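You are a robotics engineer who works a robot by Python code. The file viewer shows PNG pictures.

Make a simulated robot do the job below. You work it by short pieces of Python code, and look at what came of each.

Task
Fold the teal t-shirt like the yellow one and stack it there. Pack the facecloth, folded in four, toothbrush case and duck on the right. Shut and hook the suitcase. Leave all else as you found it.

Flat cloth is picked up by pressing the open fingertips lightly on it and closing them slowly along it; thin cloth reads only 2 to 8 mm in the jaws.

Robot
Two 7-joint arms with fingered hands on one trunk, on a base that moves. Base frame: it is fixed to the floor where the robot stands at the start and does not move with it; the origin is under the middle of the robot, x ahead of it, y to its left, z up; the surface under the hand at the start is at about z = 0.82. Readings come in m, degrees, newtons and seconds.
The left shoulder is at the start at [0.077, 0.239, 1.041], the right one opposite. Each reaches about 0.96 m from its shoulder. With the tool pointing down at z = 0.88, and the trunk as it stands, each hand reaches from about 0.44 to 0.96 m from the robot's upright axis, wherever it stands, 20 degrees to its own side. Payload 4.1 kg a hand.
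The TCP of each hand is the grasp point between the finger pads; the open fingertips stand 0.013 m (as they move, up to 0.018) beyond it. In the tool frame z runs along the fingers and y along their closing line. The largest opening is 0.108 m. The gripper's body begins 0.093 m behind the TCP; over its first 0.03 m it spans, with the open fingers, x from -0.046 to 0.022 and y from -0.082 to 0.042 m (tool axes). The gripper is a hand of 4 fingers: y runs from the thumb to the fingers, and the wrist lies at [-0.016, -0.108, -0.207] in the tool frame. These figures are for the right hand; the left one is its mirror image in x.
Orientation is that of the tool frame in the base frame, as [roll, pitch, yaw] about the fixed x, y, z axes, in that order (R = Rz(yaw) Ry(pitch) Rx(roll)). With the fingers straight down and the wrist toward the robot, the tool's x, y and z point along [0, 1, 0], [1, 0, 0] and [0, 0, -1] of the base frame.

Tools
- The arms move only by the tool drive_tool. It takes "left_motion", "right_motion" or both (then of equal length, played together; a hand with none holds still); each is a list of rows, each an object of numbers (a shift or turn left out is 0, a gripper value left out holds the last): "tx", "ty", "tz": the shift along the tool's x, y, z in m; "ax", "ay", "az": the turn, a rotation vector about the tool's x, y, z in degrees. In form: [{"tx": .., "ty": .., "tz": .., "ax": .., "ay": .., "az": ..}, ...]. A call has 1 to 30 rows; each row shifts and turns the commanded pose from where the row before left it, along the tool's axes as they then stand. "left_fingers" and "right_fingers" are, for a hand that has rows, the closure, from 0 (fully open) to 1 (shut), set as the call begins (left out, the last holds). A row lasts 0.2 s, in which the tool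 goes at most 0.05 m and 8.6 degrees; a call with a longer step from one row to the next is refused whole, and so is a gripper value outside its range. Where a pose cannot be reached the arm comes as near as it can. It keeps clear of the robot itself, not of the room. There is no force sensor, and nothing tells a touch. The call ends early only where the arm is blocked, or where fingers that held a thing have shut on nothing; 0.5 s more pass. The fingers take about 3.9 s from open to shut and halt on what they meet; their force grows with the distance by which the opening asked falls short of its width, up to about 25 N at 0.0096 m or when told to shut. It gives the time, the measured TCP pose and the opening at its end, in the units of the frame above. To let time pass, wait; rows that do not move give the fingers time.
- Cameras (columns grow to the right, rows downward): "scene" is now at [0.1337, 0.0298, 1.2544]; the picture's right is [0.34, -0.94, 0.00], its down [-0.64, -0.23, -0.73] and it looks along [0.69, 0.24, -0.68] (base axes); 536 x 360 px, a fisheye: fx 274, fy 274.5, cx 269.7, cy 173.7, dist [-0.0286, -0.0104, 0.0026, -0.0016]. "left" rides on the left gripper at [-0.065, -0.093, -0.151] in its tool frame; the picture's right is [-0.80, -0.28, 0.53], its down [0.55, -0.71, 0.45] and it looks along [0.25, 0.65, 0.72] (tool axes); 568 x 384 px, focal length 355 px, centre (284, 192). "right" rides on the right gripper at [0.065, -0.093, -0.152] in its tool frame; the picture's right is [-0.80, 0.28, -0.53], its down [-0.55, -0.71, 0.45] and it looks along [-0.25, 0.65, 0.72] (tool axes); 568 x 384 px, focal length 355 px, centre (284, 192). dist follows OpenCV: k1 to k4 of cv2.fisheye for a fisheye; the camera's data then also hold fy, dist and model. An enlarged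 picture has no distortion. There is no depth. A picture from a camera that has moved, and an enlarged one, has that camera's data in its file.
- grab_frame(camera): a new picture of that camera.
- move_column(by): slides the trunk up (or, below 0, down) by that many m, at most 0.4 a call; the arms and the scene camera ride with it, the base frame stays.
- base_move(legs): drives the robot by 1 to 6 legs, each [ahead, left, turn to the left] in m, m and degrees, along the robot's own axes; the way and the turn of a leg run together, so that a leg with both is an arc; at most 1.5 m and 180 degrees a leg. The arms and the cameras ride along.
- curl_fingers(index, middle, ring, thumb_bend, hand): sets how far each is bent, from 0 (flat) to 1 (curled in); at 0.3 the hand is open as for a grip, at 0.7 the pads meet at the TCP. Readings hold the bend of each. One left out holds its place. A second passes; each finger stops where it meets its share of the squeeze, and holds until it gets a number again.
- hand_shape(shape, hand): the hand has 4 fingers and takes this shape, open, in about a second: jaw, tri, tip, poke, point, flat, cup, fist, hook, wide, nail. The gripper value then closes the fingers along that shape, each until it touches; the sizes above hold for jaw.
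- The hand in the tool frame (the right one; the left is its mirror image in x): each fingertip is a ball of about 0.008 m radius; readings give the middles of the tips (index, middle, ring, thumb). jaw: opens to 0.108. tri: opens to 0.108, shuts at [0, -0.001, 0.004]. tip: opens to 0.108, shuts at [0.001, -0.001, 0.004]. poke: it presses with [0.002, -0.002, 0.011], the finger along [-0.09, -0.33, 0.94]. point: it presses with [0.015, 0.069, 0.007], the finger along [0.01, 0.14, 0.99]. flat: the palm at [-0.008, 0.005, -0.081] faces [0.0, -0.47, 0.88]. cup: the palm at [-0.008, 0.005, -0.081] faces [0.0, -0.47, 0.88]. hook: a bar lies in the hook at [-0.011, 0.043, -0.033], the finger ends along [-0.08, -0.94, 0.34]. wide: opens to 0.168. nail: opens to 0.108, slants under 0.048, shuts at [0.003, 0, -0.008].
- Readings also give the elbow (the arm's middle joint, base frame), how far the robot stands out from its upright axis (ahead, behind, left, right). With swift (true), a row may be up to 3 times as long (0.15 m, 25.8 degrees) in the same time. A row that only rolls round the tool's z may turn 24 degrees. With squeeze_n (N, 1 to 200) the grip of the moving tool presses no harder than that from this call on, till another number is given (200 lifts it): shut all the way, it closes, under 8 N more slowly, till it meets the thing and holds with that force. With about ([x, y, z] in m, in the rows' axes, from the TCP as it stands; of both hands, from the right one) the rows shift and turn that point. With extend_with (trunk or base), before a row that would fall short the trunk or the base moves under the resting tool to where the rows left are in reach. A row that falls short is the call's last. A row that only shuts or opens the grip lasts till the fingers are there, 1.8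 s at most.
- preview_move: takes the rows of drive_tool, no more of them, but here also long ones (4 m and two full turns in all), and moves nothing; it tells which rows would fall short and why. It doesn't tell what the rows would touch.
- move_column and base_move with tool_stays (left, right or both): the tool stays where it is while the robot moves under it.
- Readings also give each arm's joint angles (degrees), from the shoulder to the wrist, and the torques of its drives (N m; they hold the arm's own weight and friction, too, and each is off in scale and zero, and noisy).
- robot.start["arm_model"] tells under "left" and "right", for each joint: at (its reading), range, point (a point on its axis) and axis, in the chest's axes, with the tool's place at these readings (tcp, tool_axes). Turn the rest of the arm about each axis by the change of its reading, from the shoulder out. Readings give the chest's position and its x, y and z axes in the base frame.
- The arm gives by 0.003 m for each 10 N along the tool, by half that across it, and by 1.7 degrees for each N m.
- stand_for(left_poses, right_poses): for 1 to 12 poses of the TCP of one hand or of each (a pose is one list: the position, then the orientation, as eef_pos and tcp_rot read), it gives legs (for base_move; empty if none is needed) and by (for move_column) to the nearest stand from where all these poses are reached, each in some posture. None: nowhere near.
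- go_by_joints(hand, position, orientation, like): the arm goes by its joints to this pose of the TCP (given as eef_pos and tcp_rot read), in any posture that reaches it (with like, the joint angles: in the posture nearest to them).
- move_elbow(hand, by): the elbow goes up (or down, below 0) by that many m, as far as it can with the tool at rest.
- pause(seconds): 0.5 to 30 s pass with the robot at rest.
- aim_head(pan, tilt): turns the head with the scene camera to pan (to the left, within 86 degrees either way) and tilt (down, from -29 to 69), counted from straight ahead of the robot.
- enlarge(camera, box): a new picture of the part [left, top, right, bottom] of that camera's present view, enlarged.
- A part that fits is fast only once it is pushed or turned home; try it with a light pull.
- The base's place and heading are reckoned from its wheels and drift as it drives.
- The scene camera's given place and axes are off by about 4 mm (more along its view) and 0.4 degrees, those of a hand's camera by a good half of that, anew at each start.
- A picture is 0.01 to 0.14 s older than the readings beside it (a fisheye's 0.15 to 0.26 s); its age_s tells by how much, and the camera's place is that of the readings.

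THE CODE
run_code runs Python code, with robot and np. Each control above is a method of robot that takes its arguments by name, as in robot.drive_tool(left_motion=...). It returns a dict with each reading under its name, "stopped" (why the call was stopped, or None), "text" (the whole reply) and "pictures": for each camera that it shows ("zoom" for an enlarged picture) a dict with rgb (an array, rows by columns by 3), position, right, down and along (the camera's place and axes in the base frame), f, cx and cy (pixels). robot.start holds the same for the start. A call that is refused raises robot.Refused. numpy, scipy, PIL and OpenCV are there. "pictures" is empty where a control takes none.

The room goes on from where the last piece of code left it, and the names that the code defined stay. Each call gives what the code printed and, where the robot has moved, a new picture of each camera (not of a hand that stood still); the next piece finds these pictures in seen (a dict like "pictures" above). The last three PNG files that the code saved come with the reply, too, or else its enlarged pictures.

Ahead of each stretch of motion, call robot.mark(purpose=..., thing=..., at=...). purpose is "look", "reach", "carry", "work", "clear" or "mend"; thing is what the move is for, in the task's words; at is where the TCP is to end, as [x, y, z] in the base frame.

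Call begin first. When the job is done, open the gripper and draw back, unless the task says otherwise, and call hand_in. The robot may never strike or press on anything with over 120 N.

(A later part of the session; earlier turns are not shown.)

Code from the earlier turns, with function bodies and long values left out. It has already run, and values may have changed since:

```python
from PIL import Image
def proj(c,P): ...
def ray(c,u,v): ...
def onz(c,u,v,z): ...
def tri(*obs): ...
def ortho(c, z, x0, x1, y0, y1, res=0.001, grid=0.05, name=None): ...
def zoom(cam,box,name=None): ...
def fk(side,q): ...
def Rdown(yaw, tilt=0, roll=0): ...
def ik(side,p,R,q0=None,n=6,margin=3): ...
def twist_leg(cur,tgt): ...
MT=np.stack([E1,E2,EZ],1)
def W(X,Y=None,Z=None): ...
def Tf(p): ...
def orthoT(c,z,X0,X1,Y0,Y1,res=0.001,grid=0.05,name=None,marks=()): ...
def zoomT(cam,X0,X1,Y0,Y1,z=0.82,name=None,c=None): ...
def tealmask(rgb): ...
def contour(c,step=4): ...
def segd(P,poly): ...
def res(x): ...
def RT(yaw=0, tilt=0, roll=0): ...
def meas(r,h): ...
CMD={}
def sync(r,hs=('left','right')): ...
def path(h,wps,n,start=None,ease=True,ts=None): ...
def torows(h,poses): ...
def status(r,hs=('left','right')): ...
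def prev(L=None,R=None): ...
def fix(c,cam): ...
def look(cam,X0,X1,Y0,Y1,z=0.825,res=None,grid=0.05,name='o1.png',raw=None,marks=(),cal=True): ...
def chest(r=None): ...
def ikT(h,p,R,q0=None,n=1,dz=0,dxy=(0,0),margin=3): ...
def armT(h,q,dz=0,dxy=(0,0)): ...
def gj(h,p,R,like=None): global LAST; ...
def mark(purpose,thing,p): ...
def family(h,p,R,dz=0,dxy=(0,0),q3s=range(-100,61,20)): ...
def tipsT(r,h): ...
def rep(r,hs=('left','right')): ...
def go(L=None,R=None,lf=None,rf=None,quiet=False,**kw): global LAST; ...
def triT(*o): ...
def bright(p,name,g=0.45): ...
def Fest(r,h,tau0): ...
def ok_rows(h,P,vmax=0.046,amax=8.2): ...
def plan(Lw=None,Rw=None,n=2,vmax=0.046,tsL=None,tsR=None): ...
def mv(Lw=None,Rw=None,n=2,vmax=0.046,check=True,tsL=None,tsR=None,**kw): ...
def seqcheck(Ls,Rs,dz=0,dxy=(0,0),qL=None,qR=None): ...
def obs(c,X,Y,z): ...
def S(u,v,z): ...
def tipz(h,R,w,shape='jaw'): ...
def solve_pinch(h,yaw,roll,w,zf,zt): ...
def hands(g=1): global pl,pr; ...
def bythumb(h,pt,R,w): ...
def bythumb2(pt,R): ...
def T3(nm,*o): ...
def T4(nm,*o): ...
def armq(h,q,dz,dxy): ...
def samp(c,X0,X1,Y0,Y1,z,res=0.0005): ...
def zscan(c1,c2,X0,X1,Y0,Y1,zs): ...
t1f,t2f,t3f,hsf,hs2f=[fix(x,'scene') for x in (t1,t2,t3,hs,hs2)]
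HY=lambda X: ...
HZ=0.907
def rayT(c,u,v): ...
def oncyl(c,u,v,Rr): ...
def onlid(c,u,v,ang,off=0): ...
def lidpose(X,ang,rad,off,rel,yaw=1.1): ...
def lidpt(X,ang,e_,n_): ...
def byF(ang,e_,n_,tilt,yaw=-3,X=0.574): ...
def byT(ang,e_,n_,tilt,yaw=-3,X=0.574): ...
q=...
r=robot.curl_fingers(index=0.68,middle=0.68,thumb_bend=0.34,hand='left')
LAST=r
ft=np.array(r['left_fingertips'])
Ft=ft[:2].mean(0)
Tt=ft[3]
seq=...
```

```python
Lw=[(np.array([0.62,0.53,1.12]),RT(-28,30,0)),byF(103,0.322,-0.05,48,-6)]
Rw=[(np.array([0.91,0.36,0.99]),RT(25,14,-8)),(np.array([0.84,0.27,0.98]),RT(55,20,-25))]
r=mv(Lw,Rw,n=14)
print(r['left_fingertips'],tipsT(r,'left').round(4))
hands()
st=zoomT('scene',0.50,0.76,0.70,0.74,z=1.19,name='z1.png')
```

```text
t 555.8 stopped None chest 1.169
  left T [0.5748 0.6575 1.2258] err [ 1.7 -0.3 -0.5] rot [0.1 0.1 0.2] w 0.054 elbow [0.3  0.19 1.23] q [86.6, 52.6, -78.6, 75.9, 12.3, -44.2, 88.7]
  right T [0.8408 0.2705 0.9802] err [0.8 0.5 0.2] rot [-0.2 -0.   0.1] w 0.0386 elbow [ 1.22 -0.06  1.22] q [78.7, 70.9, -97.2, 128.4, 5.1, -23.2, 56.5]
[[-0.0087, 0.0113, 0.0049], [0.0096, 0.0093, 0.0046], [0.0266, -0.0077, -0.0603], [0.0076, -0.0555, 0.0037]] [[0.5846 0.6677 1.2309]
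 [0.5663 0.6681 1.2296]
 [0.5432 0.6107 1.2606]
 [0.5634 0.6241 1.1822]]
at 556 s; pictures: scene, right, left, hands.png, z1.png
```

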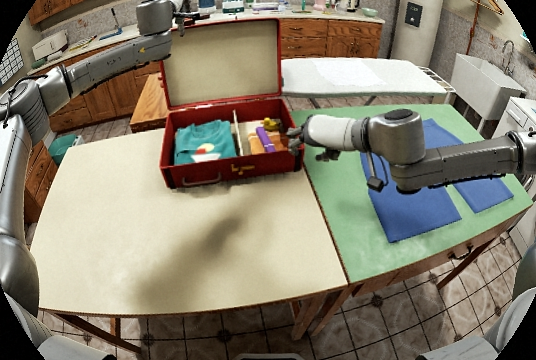

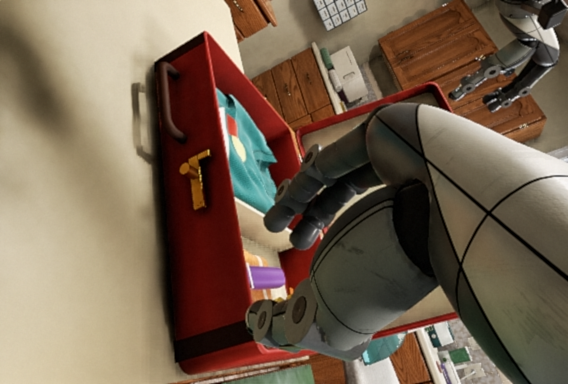

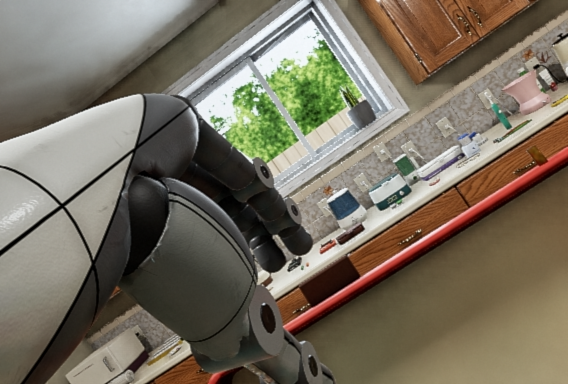

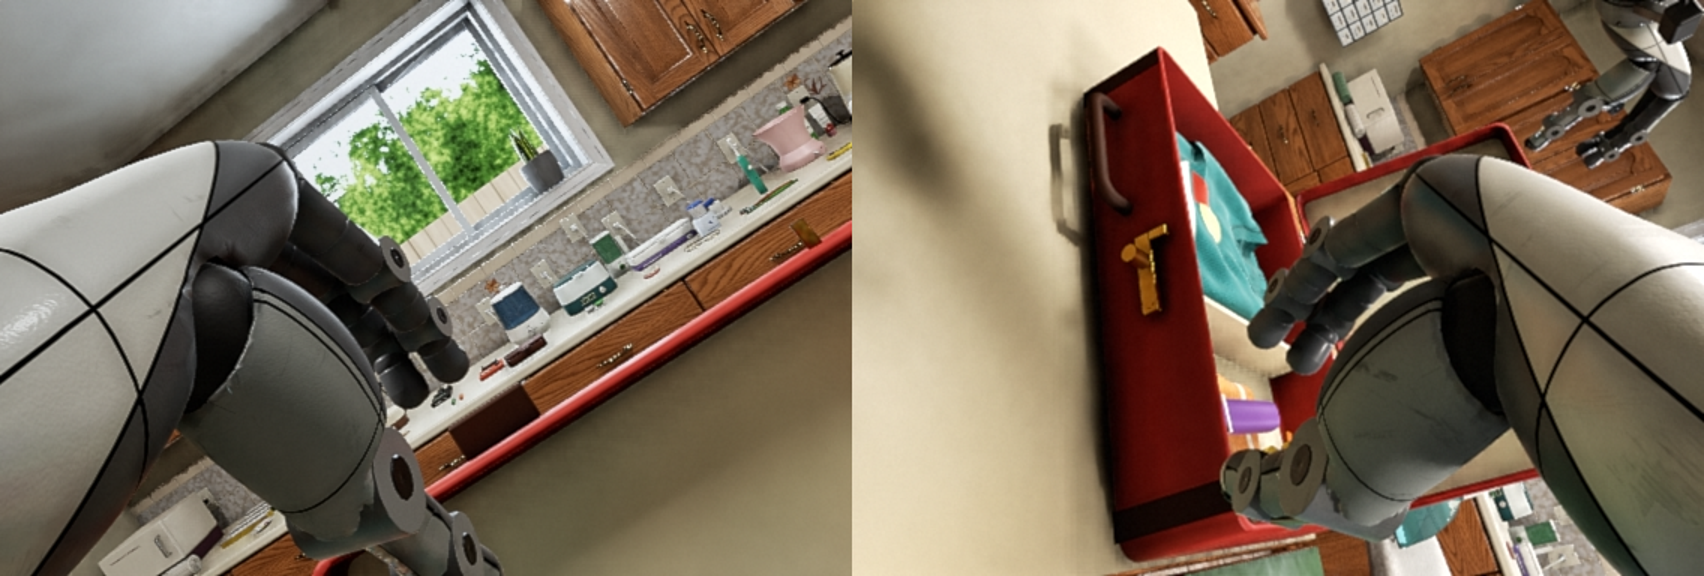

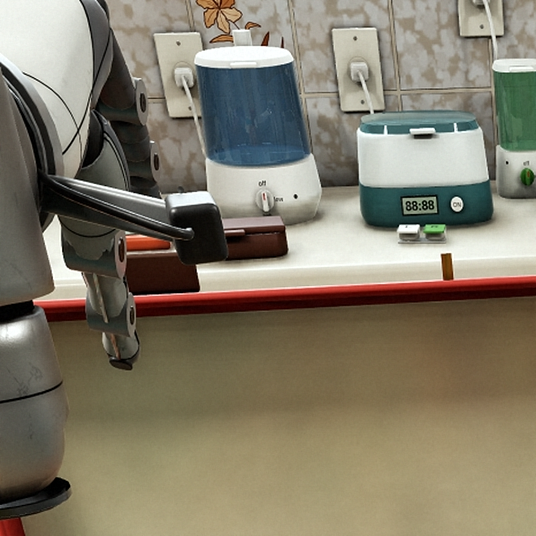

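```python
zt=zoom('left',[280,240,380,320]); bright(zt,'z2.png',0.55)
zp=zoom('left',[505,125,568,190]); bright(zp,'z3.png',0.6)
zq=zoom('right',[395,60,515,140]); bright(zq,'z4.png',0.6)
Image.fromarray(np.hstack([np.array(Image.open(n_)) for n_ in ('z2.png','z3.png','z4.png')])).save('z5.png')
```

```text
at 556 s; pictures: z3.png, z4.png, z5.png
```

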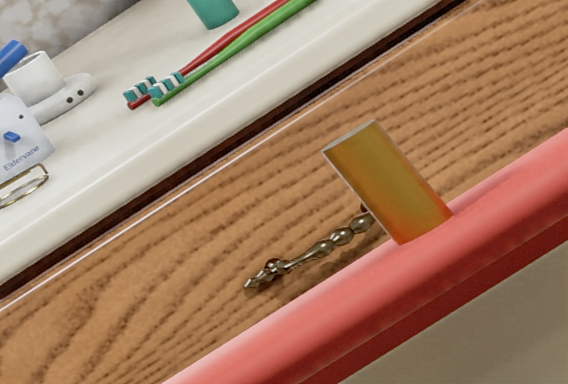

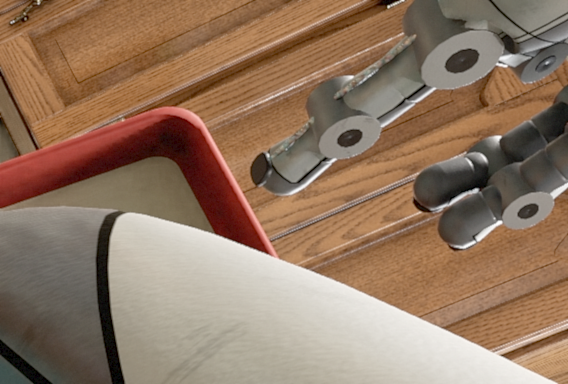

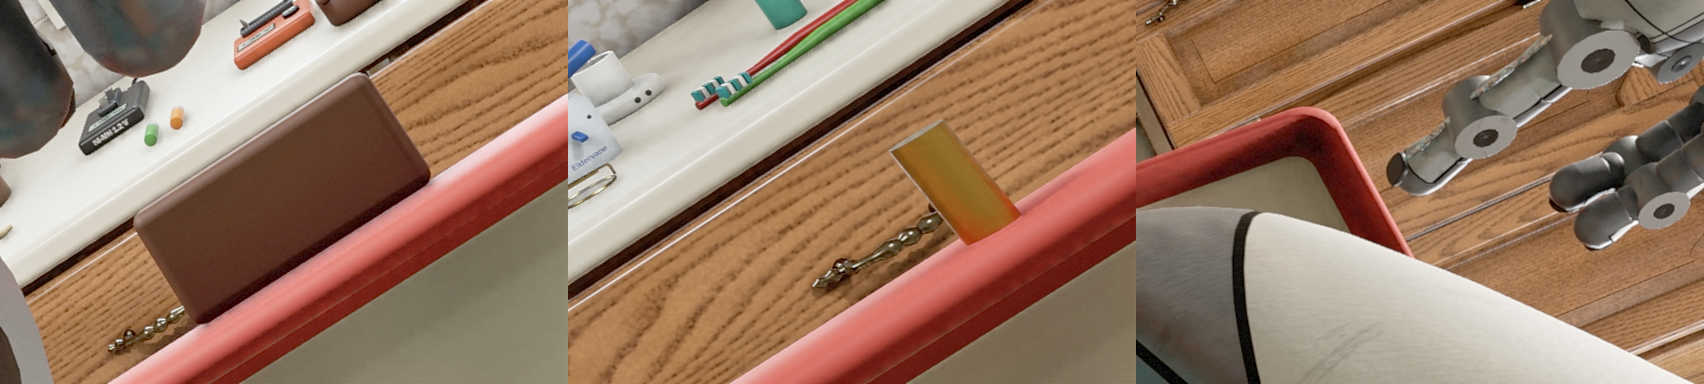

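```python
stf=fix(st,'scene')
def inlid(P,ang=103):
    a_=np.radians(ang); n=np.array([0,np.sin(a_),np.cos(a_)]); e=np.array([0,-np.cos(a_),np.sin(a_)]); d=np.array(P)-np.array([P[0],HY(P[0]),HZ]); return round(d@e,4),round(d@n,4)
for nm,o in (('tab top right',((zt,364,74),(t1f,302,170))),('tab top left',((zt,135,216),(t1f,197,171))),('tab base right',((zt,430,180),(stf,199,290))),('peg top',((zp,348,135),(stf,447,254))),('peg top',((zp,348,135),(t2f,273,188))),('peg base',((zp,428,232),(stf,448,279)))):
    P,e=triT(*o); print(nm,P,e,inlid(P))
print(Tf(zt['position']))
# lid rim: intersect left-cam ray on the rim's front line with the radius
for u,v in ((470,205),(440,190),(430,215)): print(oncyl(zt,u,v,0.279), onlid(zt,u,v,103,0))
print('corner by right cam',[ (lambda o,d:(o+d*(0.470-o[0])/d[0]).round(4))(*rayT(zq,u,v)) for u,v in ((175,108),(200,122))])
```

```text
tab top right [0.5911 0.7592 1.1882] [0.0002, 0.0002] (np.float64(0.2996), np.float64(0.0477))
tab top left [0.5528 0.7315 1.1947] [0.0008, 0.0008] (np.float64(0.2999), np.float64(0.02))
tab base right [0.594  0.7177 1.1806] [0.0005, 0.0005] (np.float64(0.2829), np.float64(0.009))
peg top [0.7251 0.7093 1.1944] [0.0007, 0.0007] (np.float64(0.2939), np.float64(-0.0048))
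peg top [0.7226 0.7037 1.1955] [0.001, 0.001] (np.float64(0.2937), np.float64(-0.0104))
peg base [0.7243 0.7052 1.1834] [0.0002, 0.0002] (np.float64(0.2822), np.float64(-0.0063))
[0.62017207 0.47716732 1.2575    ]
[(array([0.5922, 0.7702, 1.1565]), np.float64(116.6))] (array([0.5982, 0.708 , 1.1779]), np.float64(0.278))
[] (array([0.5959, 0.7088, 1.1815]), np.float64(0.2818))
[] (array([0.5928, 0.7084, 1.1795]), np.float64(0.2797))
corner by right cam [array([0.47  , 0.6993, 1.1705]), array([0.47  , 0.7151, 1.1791])]
at 556 s; pictures: none, as the robot has not moved
```

```python
Lw=[byF(103,0.321,0.012,48,-5,0.573),byF(103,0.316,0.030,47,-4,0.573),byF(103,0.2935,0.029,45,-3,0.573)]
mark('reach','suitcase lid',Lw[-1][0])
r=mv(Lw,n=8)
rep(r,['left']); print(tipsT(r,'left').round(4),[inlid(t) for t in tipsT(r,'left')])
zt=zoom('left',[200,170,400,384]); bright(zt,'z2.png',0.55)
zq=zoom('right',[395,40,545,170]); bright(zq,'z4.png',0.6)
Image.fromarray(np.hstack([np.array(Image.open(n_)) for n_ in ('z2.png','z4.png')])).resize((1704,576)).save('z5.png')
```

```text
t 558.0 stopped None chest 1.173
  left T [0.5741 0.7288 1.1809] err [ 1.4  0.8 -0.5] rot [-0.   0.   0.1] w 0.054 elbow [0.38 0.21 1.21] q [86.2, 40.2, -80.6, 50.8, 15.3, -34.0, 85.7]
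left z 1.1809 err [ 1.4  0.8 -0.5] tips [-0.0087, 0.0113, 0.0049] [0.0076, -0.0555, 0.0037] tipz [1.1854 1.1391] w 0.054 tq [20.52, 10.21, 5.71, -1.35, -0.59, 0.08, -0.03]
[[0.5834 0.7398 1.1854]
 [0.565  0.7391 1.1842]
 [0.545  0.6822 1.2181]
 [0.5644 0.6926 1.1391]] [(np.float64(0.2926), np.float64(0.0296)), (np.float64(0.2914), np.float64(0.0296)), (np.float64(0.3117), np.float64(-0.0331)), (np.float64(0.2369), np.float64(-0.0055))]
at 558 s; pictures: scene, left, z2.png, z4.png, z5.png
```

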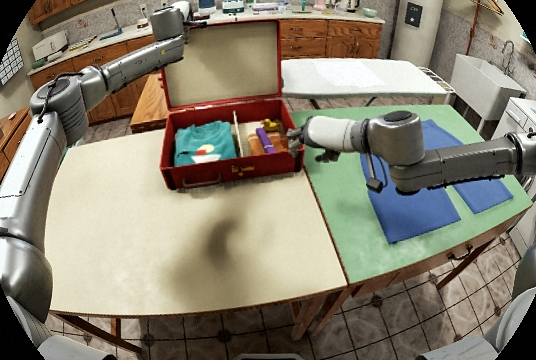

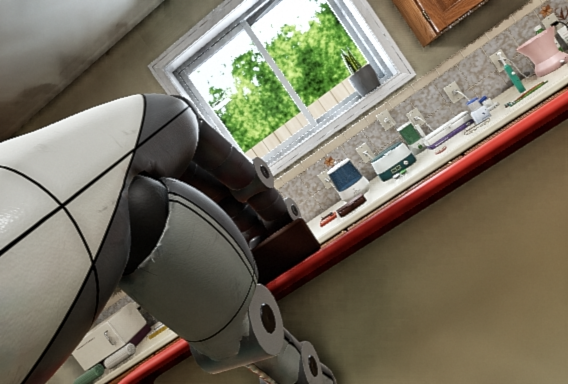

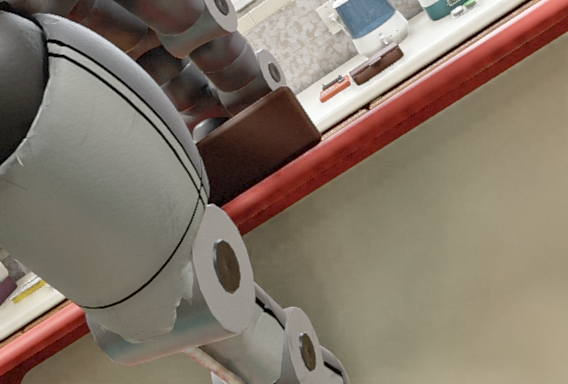

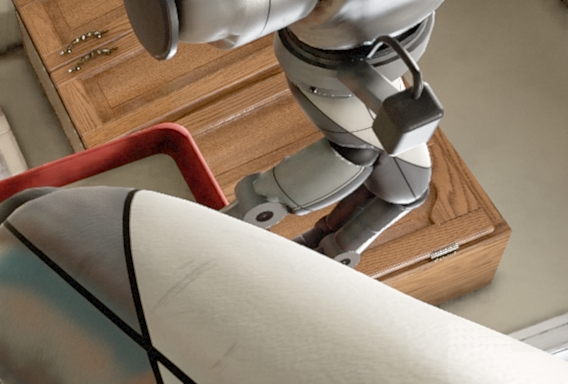

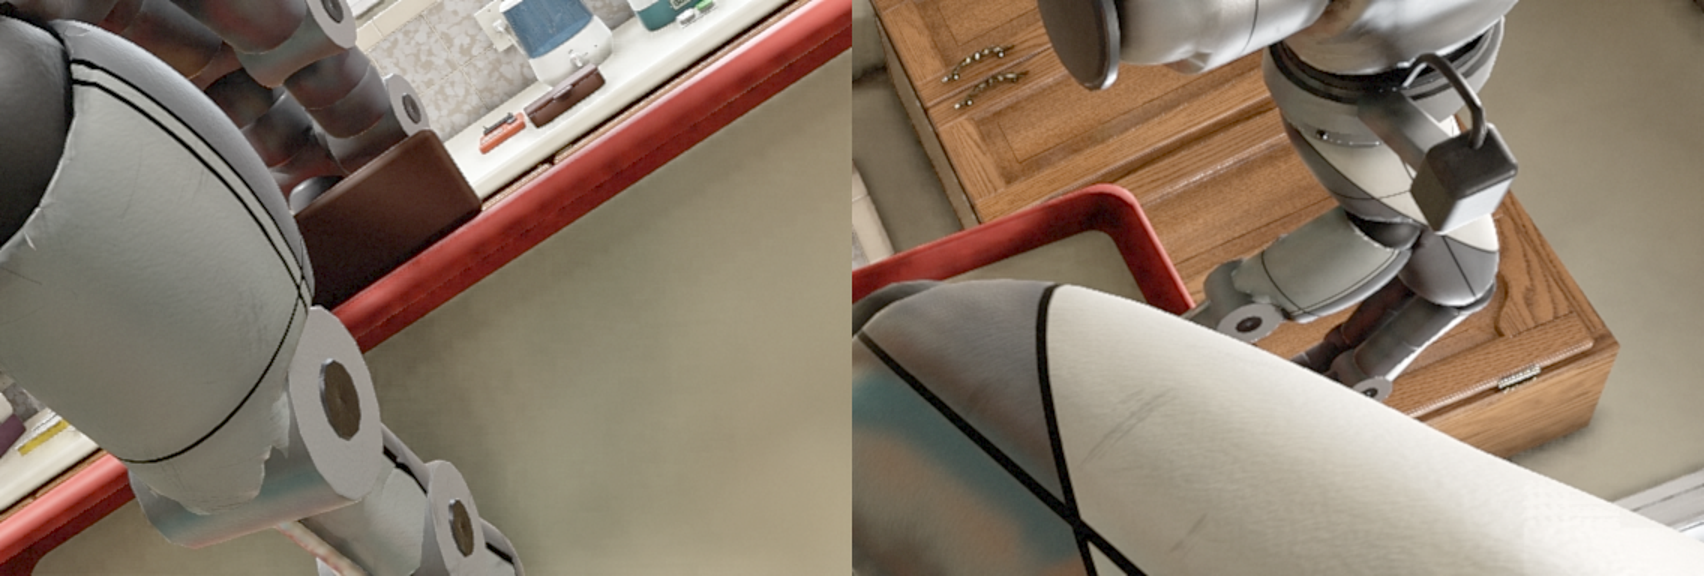

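```python
Lw=[byF(96,0.2925,0.027,43,-3,0.573),byF(88,0.292,0.026,42,-3,0.573),byF(80,0.291,0.026,42,-3,0.573),byF(72,0.287,0.026,42,-3,0.573),byF(64,0.281,0.028,42,-3,0.573)]
mark('work','suitcase lid',Lw[-1][0])
r=mv(Lw,n=14)
rep(r,['left']); print(tipsT(r,'left').round(4),[inlid(t,60) for t in tipsT(r,'left')])
hands()
zq=zoom('right',[250,0,480,200]); bright(zq,'z4.png',0.7)
```

```text
t 561.2 stopped None chest 1.17
  left T [0.574  0.5354 1.167 ] err [ 1.4 -0.1 -0.3] rot [-0.1  0.1  0.1] w 0.0529 elbow [0.24 0.16 1.23] q [82.1, 61.3, -78.3, 105.8, 12.9, -66.8, 93.6]
left z 1.167 err [ 1.4 -0.1 -0.3] tips [-0.0094, 0.009, 0.0039] [0.0074, -0.0567, 0.0024] tipz [1.1701 1.1272] w 0.0529 tq [16.2, 8.95, 8.41, -0.96, -0.98, -0.15, 0.0]
[[0.5839 0.5442 1.1701]
 [0.5643 0.5453 1.17  ]
 [0.5451 0.4907 1.2066]
 [0.5644 0.4954 1.1272]] [(np.float64(0.2784), np.float64(0.0441)), (np.float64(0.2775), np.float64(0.0454)), (np.float64(0.3363), np.float64(0.0167)), (np.float64(0.2654), np.float64(-0.0193))]
at 561 s; pictures: scene, left, hands.png, z4.png
```

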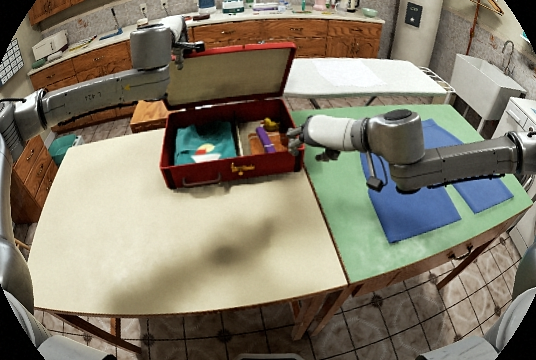

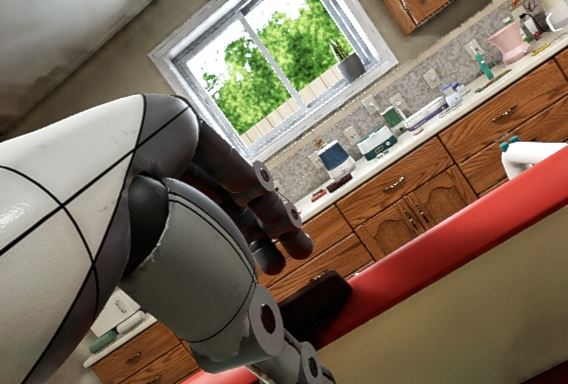

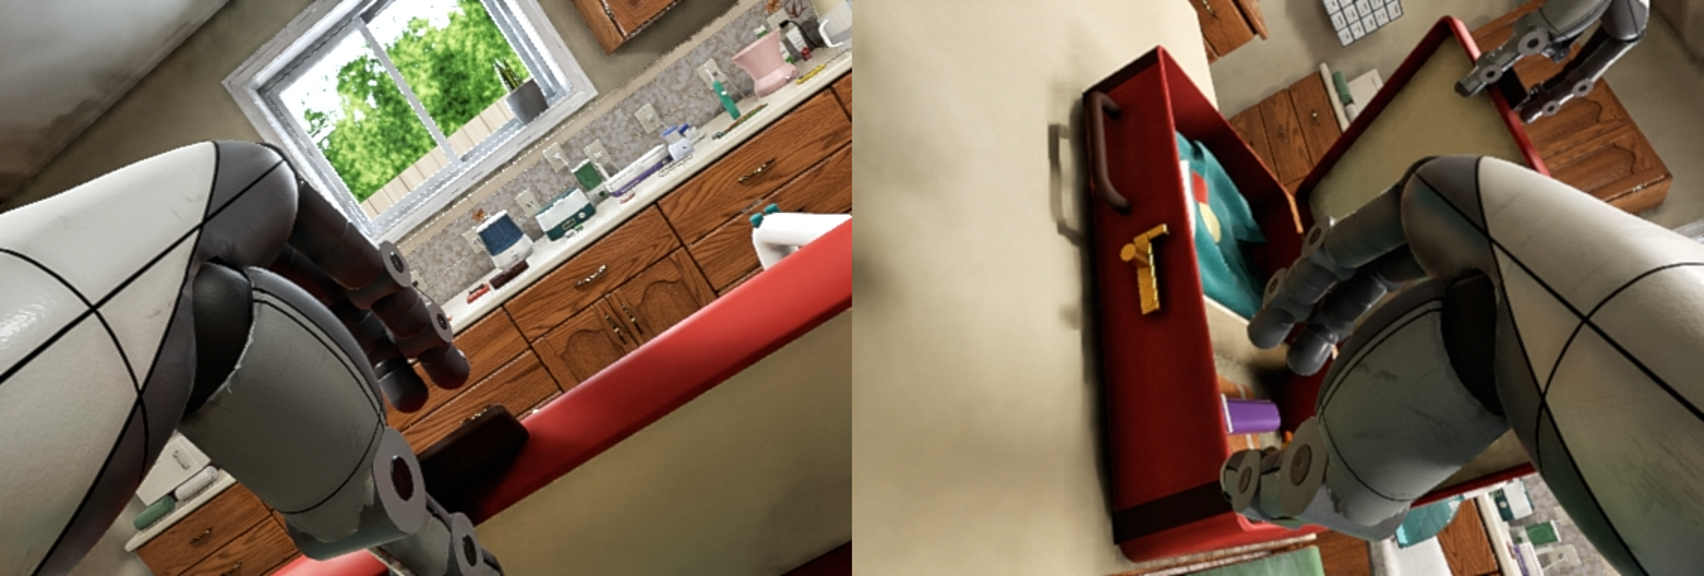

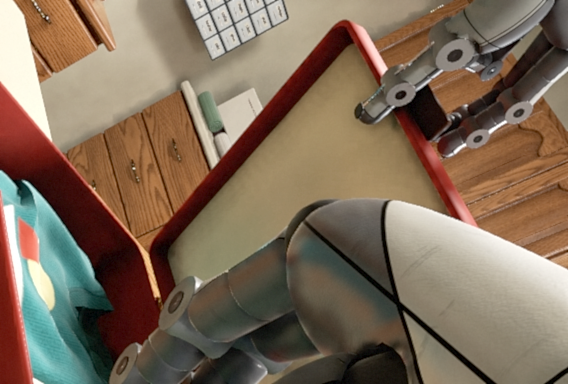

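```python
Tt=np.array([0.0075,-0.056,0.003])
Lw=[byT(a_,e_,-0.010,t_,-3,0.568) for a_,e_,t_ in ((50,0.266,44),(40,0.268,48),(30,0.270,52),(20,0.273,55),(10,0.276,57))]
mark('work','suitcase lid',Lw[-1][0])
r=mv(Lw,n=16)
rep(r,['left']); print(tipsT(r,'left').round(4))
hands()
zq=zoom('right',[130,10,330,220]); bright(zq,'z4.png',0.7)
```

```text
t 565.6 stopped None chest 1.171
  left T [0.5776 0.3994 0.9931] err [ 0.6  0.5 -0.6] rot [ 0.2 -0.1 -0. ] w 0.0545 elbow [0.22 0.14 1.1 ] q [59.8, 56.7, -89.8, 118.9, -31.6, -88.5, 112.4]
left z 0.9931 err [ 0.6  0.5 -0.6] tips [-0.009, 0.0103, 0.0041] [0.0069, -0.0579, 0.0018] tipz [0.9995 0.9437] w 0.0545 tq [13.32, 9.96, 7.26, 1.71, -0.9, -0.55, -0.02]
[[0.5871 0.4079 0.9995]
 [0.5696 0.4092 0.9992]
 [0.548  0.3462 1.0196]
 [0.5692 0.3696 0.9437]]
at 566 s; pictures: scene, left, hands.png, z4.png
```

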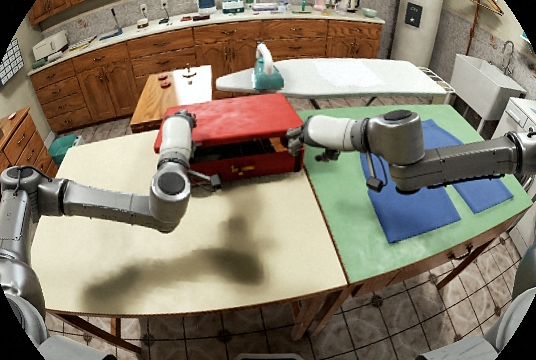

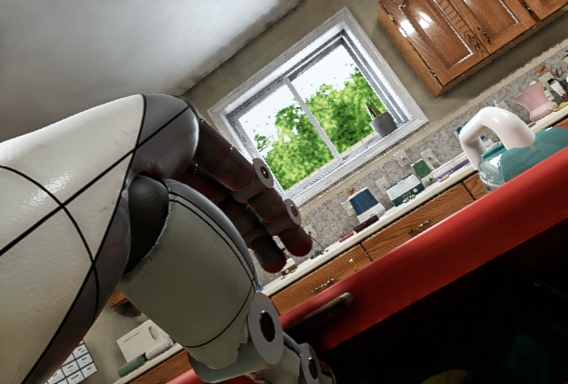

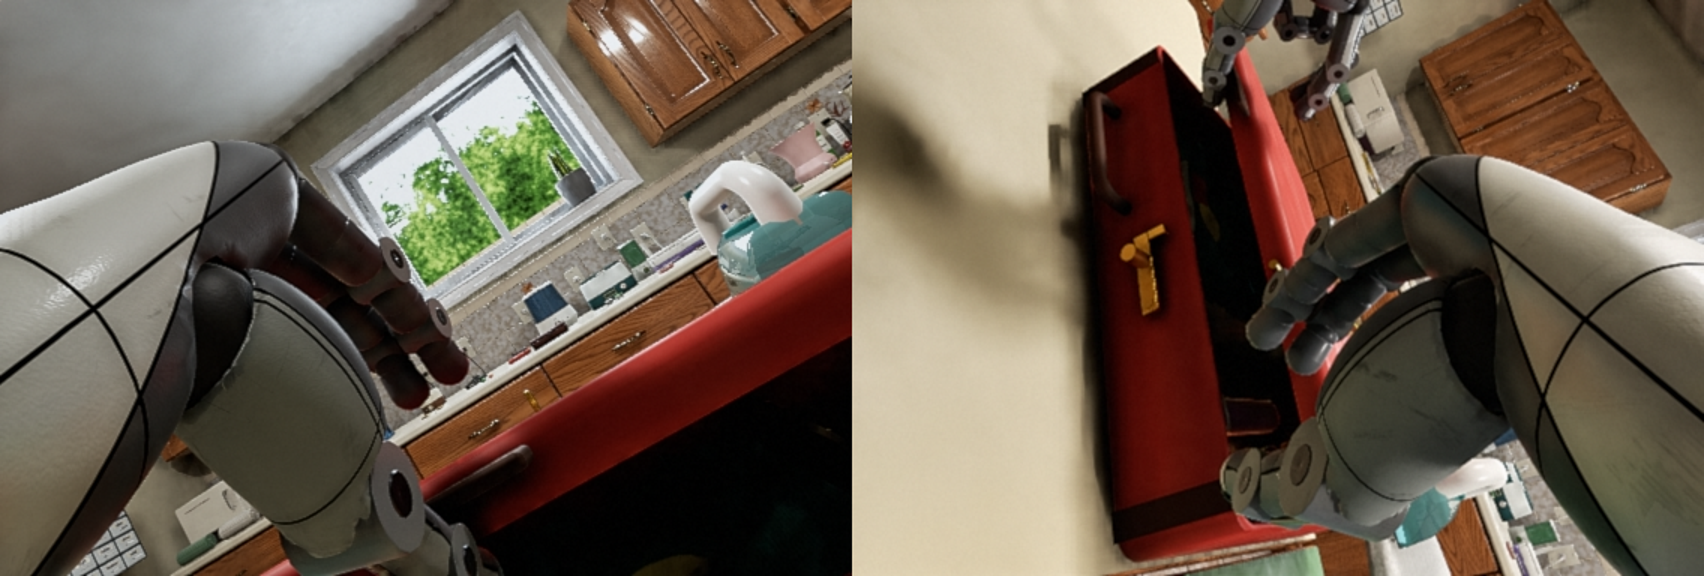

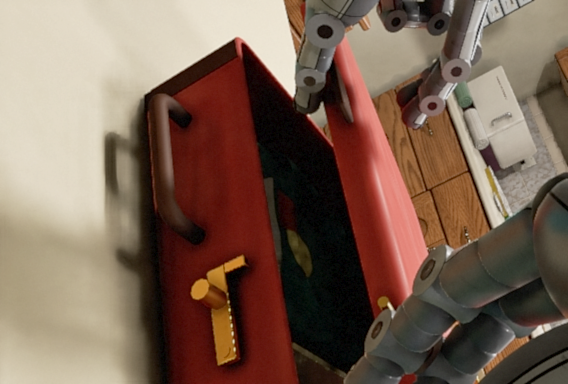

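```python
Rl=RT(-3,57,0)
def byTp(pt): return np.array(pt,float)-MT.T@Rl@Tt,Rl
Lw=[byTp((0.569,0.3645,0.925)),byTp((0.569,0.356,0.916)),byTp((0.569,0.3535,0.907)),byTp((0.569,0.351,0.898))]
mark('work','suitcase lid',Lw[-1][0])
r=mv(Lw,n=10)
rep(r,['left']); print(tipsT(r,'left').round(4))
hands()
zq=zoom('right',[130,10,330,220]); bright(zq,'z4.png',0.7)
```

```text
t 568.4 stopped None chest 1.17
  left T [0.5786 0.3792 0.9466] err [0.6 0.6 0. ] rot [ 0.2 -0.1 -0.1] w 0.0537 elbow [0.23 0.13 1.06] q [55.7, 54.1, -92.3, 117.0, -36.8, -90.7, 114.4]
left z 0.9466 err [0.6 0.6 0. ] tips [-0.009, 0.0103, 0.0041] [0.007, -0.0574, 0.0015] tipz [0.953  0.8977] w 0.0537 tq [12.3, 8.3, 6.16, 2.64, -0.87, -0.4, 0.05]
[[0.588  0.3878 0.953 ]
 [0.5705 0.389  0.9527]
 [0.5491 0.326  0.9731]
 [0.5701 0.3494 0.8977]]
at 568 s; pictures: scene, left, hands.png, z4.png
```

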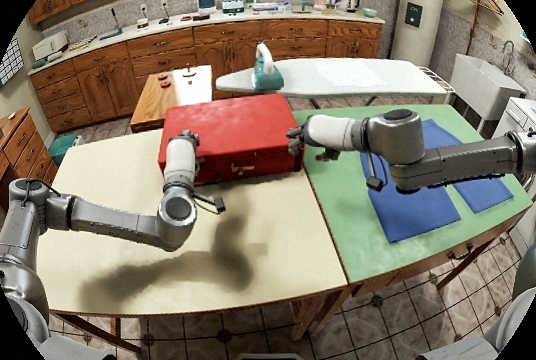

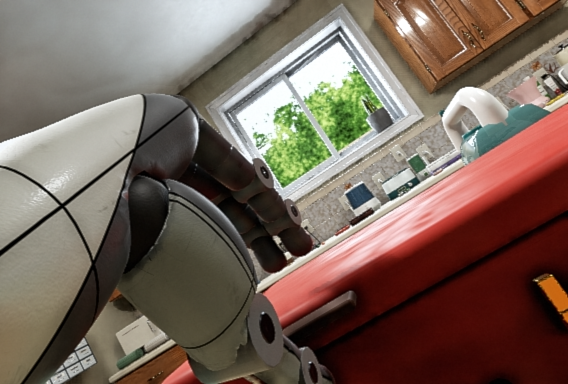

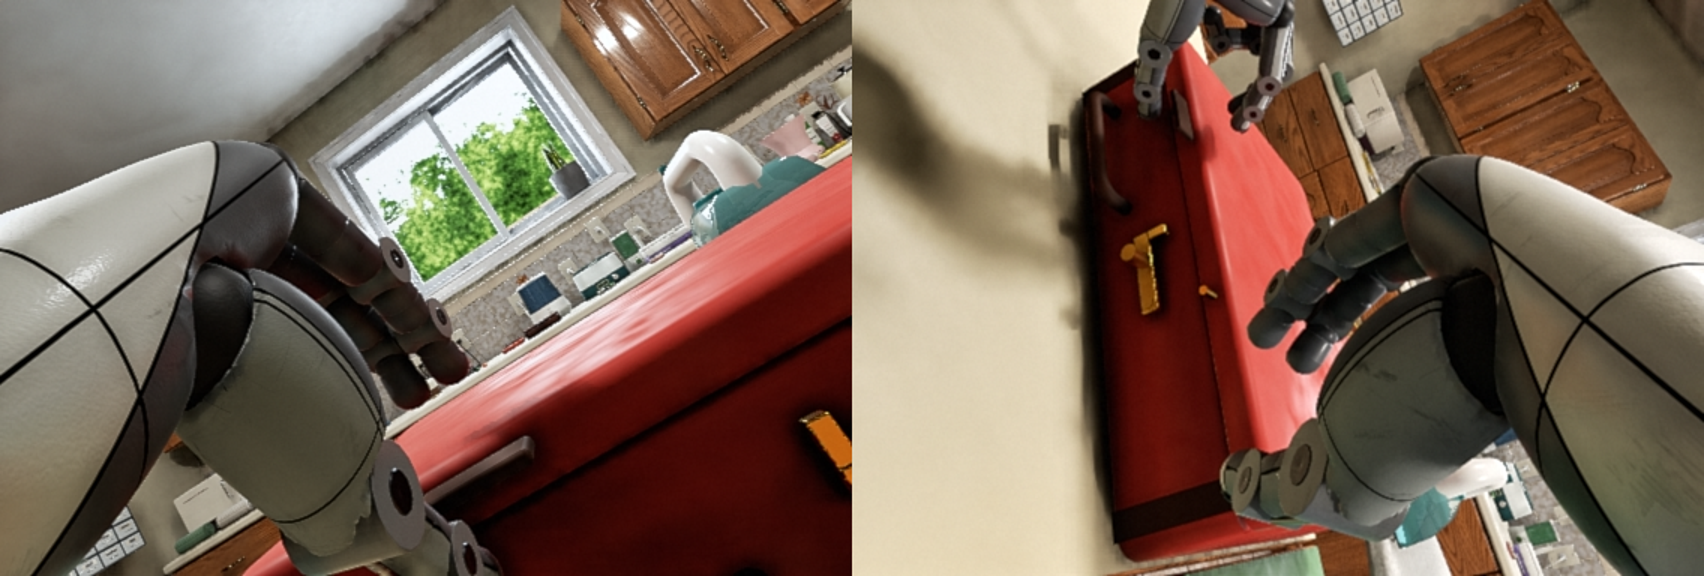

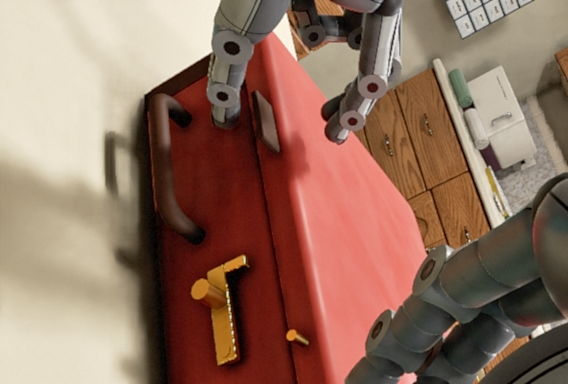

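```python
Rh=RT(91,0,-50)
zdir=MT.T@Rh[:,2]; print(zdir)
K=np.array([0.6887,0.3505,0.870])
so=K-0.05*zdir
mark('reach','suitcase hook',so)
r=robot.hand_shape(shape='tip',hand='right'); LAST=r
Lw=[(CMD['left'][0]+[0,-0.05,0.008],RT(-5,55,0)),(np.array([0.52,0.27,0.97]),RT(-25,40,0)),(np.array([0.50,0.25,0.97]),RT(-40,30,0))]
Rw=[(np.array([0.76,0.28,0.94]),RT(76,9,-40)),(so,Rh)]
r=mv(Lw,Rw,n=14,rf=0.74)
print(r['right_fingertips'],tipsT(r,'right').round(4))
hands()
st=zoomT('scene',0.63,0.77,0.33,0.40,z=0.89,name='z1.png')
```

```text
[-0.01336932  0.76592777 -0.64278761]
t 573.4 stopped None chest 1.171
  left T [0.5013 0.2503 0.9695] err [ 1.3  0.3 -0.5] rot [-0.   0.  -0.1] w 0.0537 elbow [ 0.08 -0.01  1.24] q [60.0, 95.0, -94.8, 136.0, -35.5, -27.8, 118.5]
  right T [0.6904 0.3127 0.9029] err [1.  0.5 0.8] rot [-0.  -0.   0.1] w 0.0286 elbow [1.1  0.07 1.18] q [82.0, 43.1, -105.7, 113.5, -7.1, -30.1, 37.7]
[[0.001, 0.0217, 0.0045], [-0.0089, -0.0045, -0.0504], [-0.0262, -0.0066, -0.0604], [-0.0007, -0.0225, 0.0032]] [[0.6686 0.3151 0.8993]
 [0.6955 0.2799 0.9421]
 [0.6976 0.2833 0.9618]
 [0.7128 0.3159 0.9013]]
at 573 s; pictures: scene, right, left, hands.png, z1.png
```

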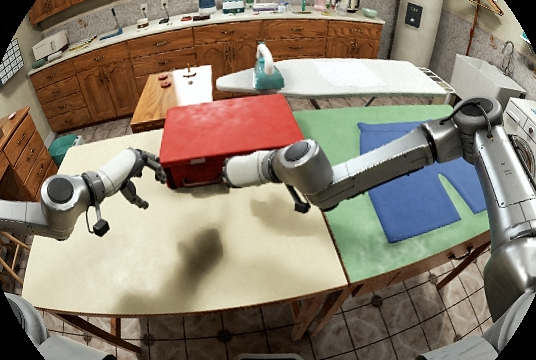

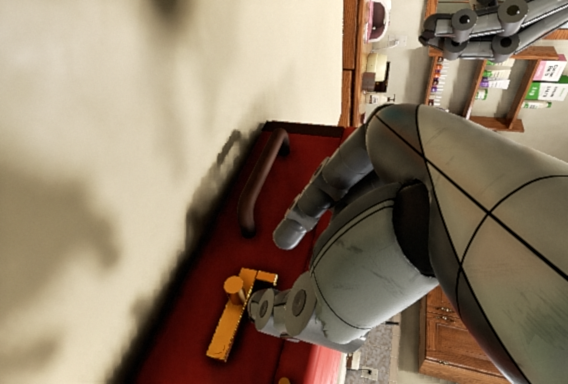

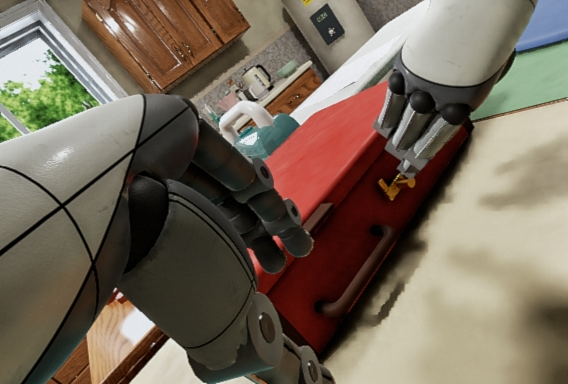

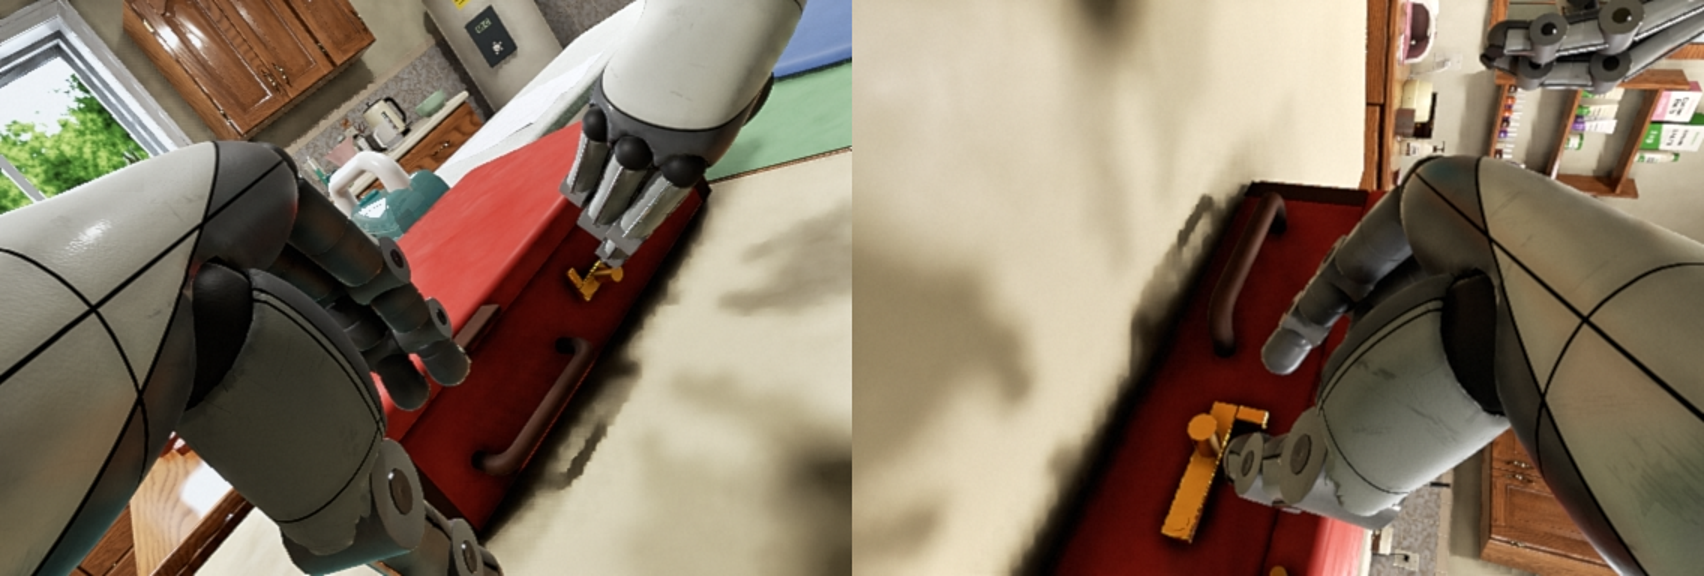

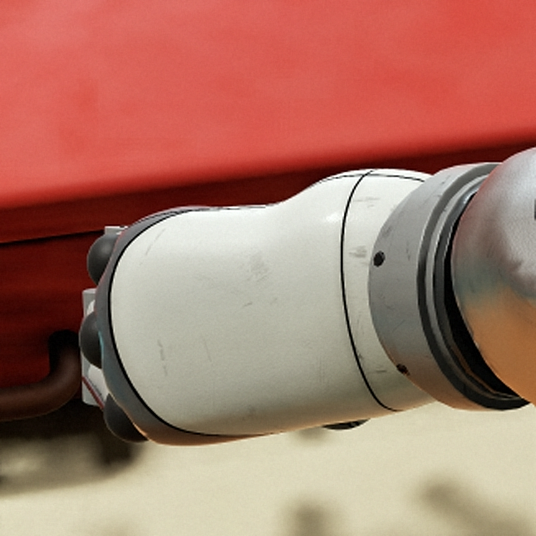

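```python
zr=zoom('right',[180,255,320,384]); zl=zoom('left',[365,160,430,210])
bright(zr,'z2.png',0.75); bright(zl,'z3.png',0.75)
Image.fromarray(np.hstack([np.array(Image.open(n_)) for n_ in ('z2.png','z3.png')])).resize((1704,576),Image.LANCZOS).save('z5.png')
Image.open('z4.png').resize((1136,768),Image.LANCZOS).save('z6.png')
Image.open('z5.png').save('z7.png')
```

```text
at 573 s; pictures: z5.png, z6.png, z7.png
```

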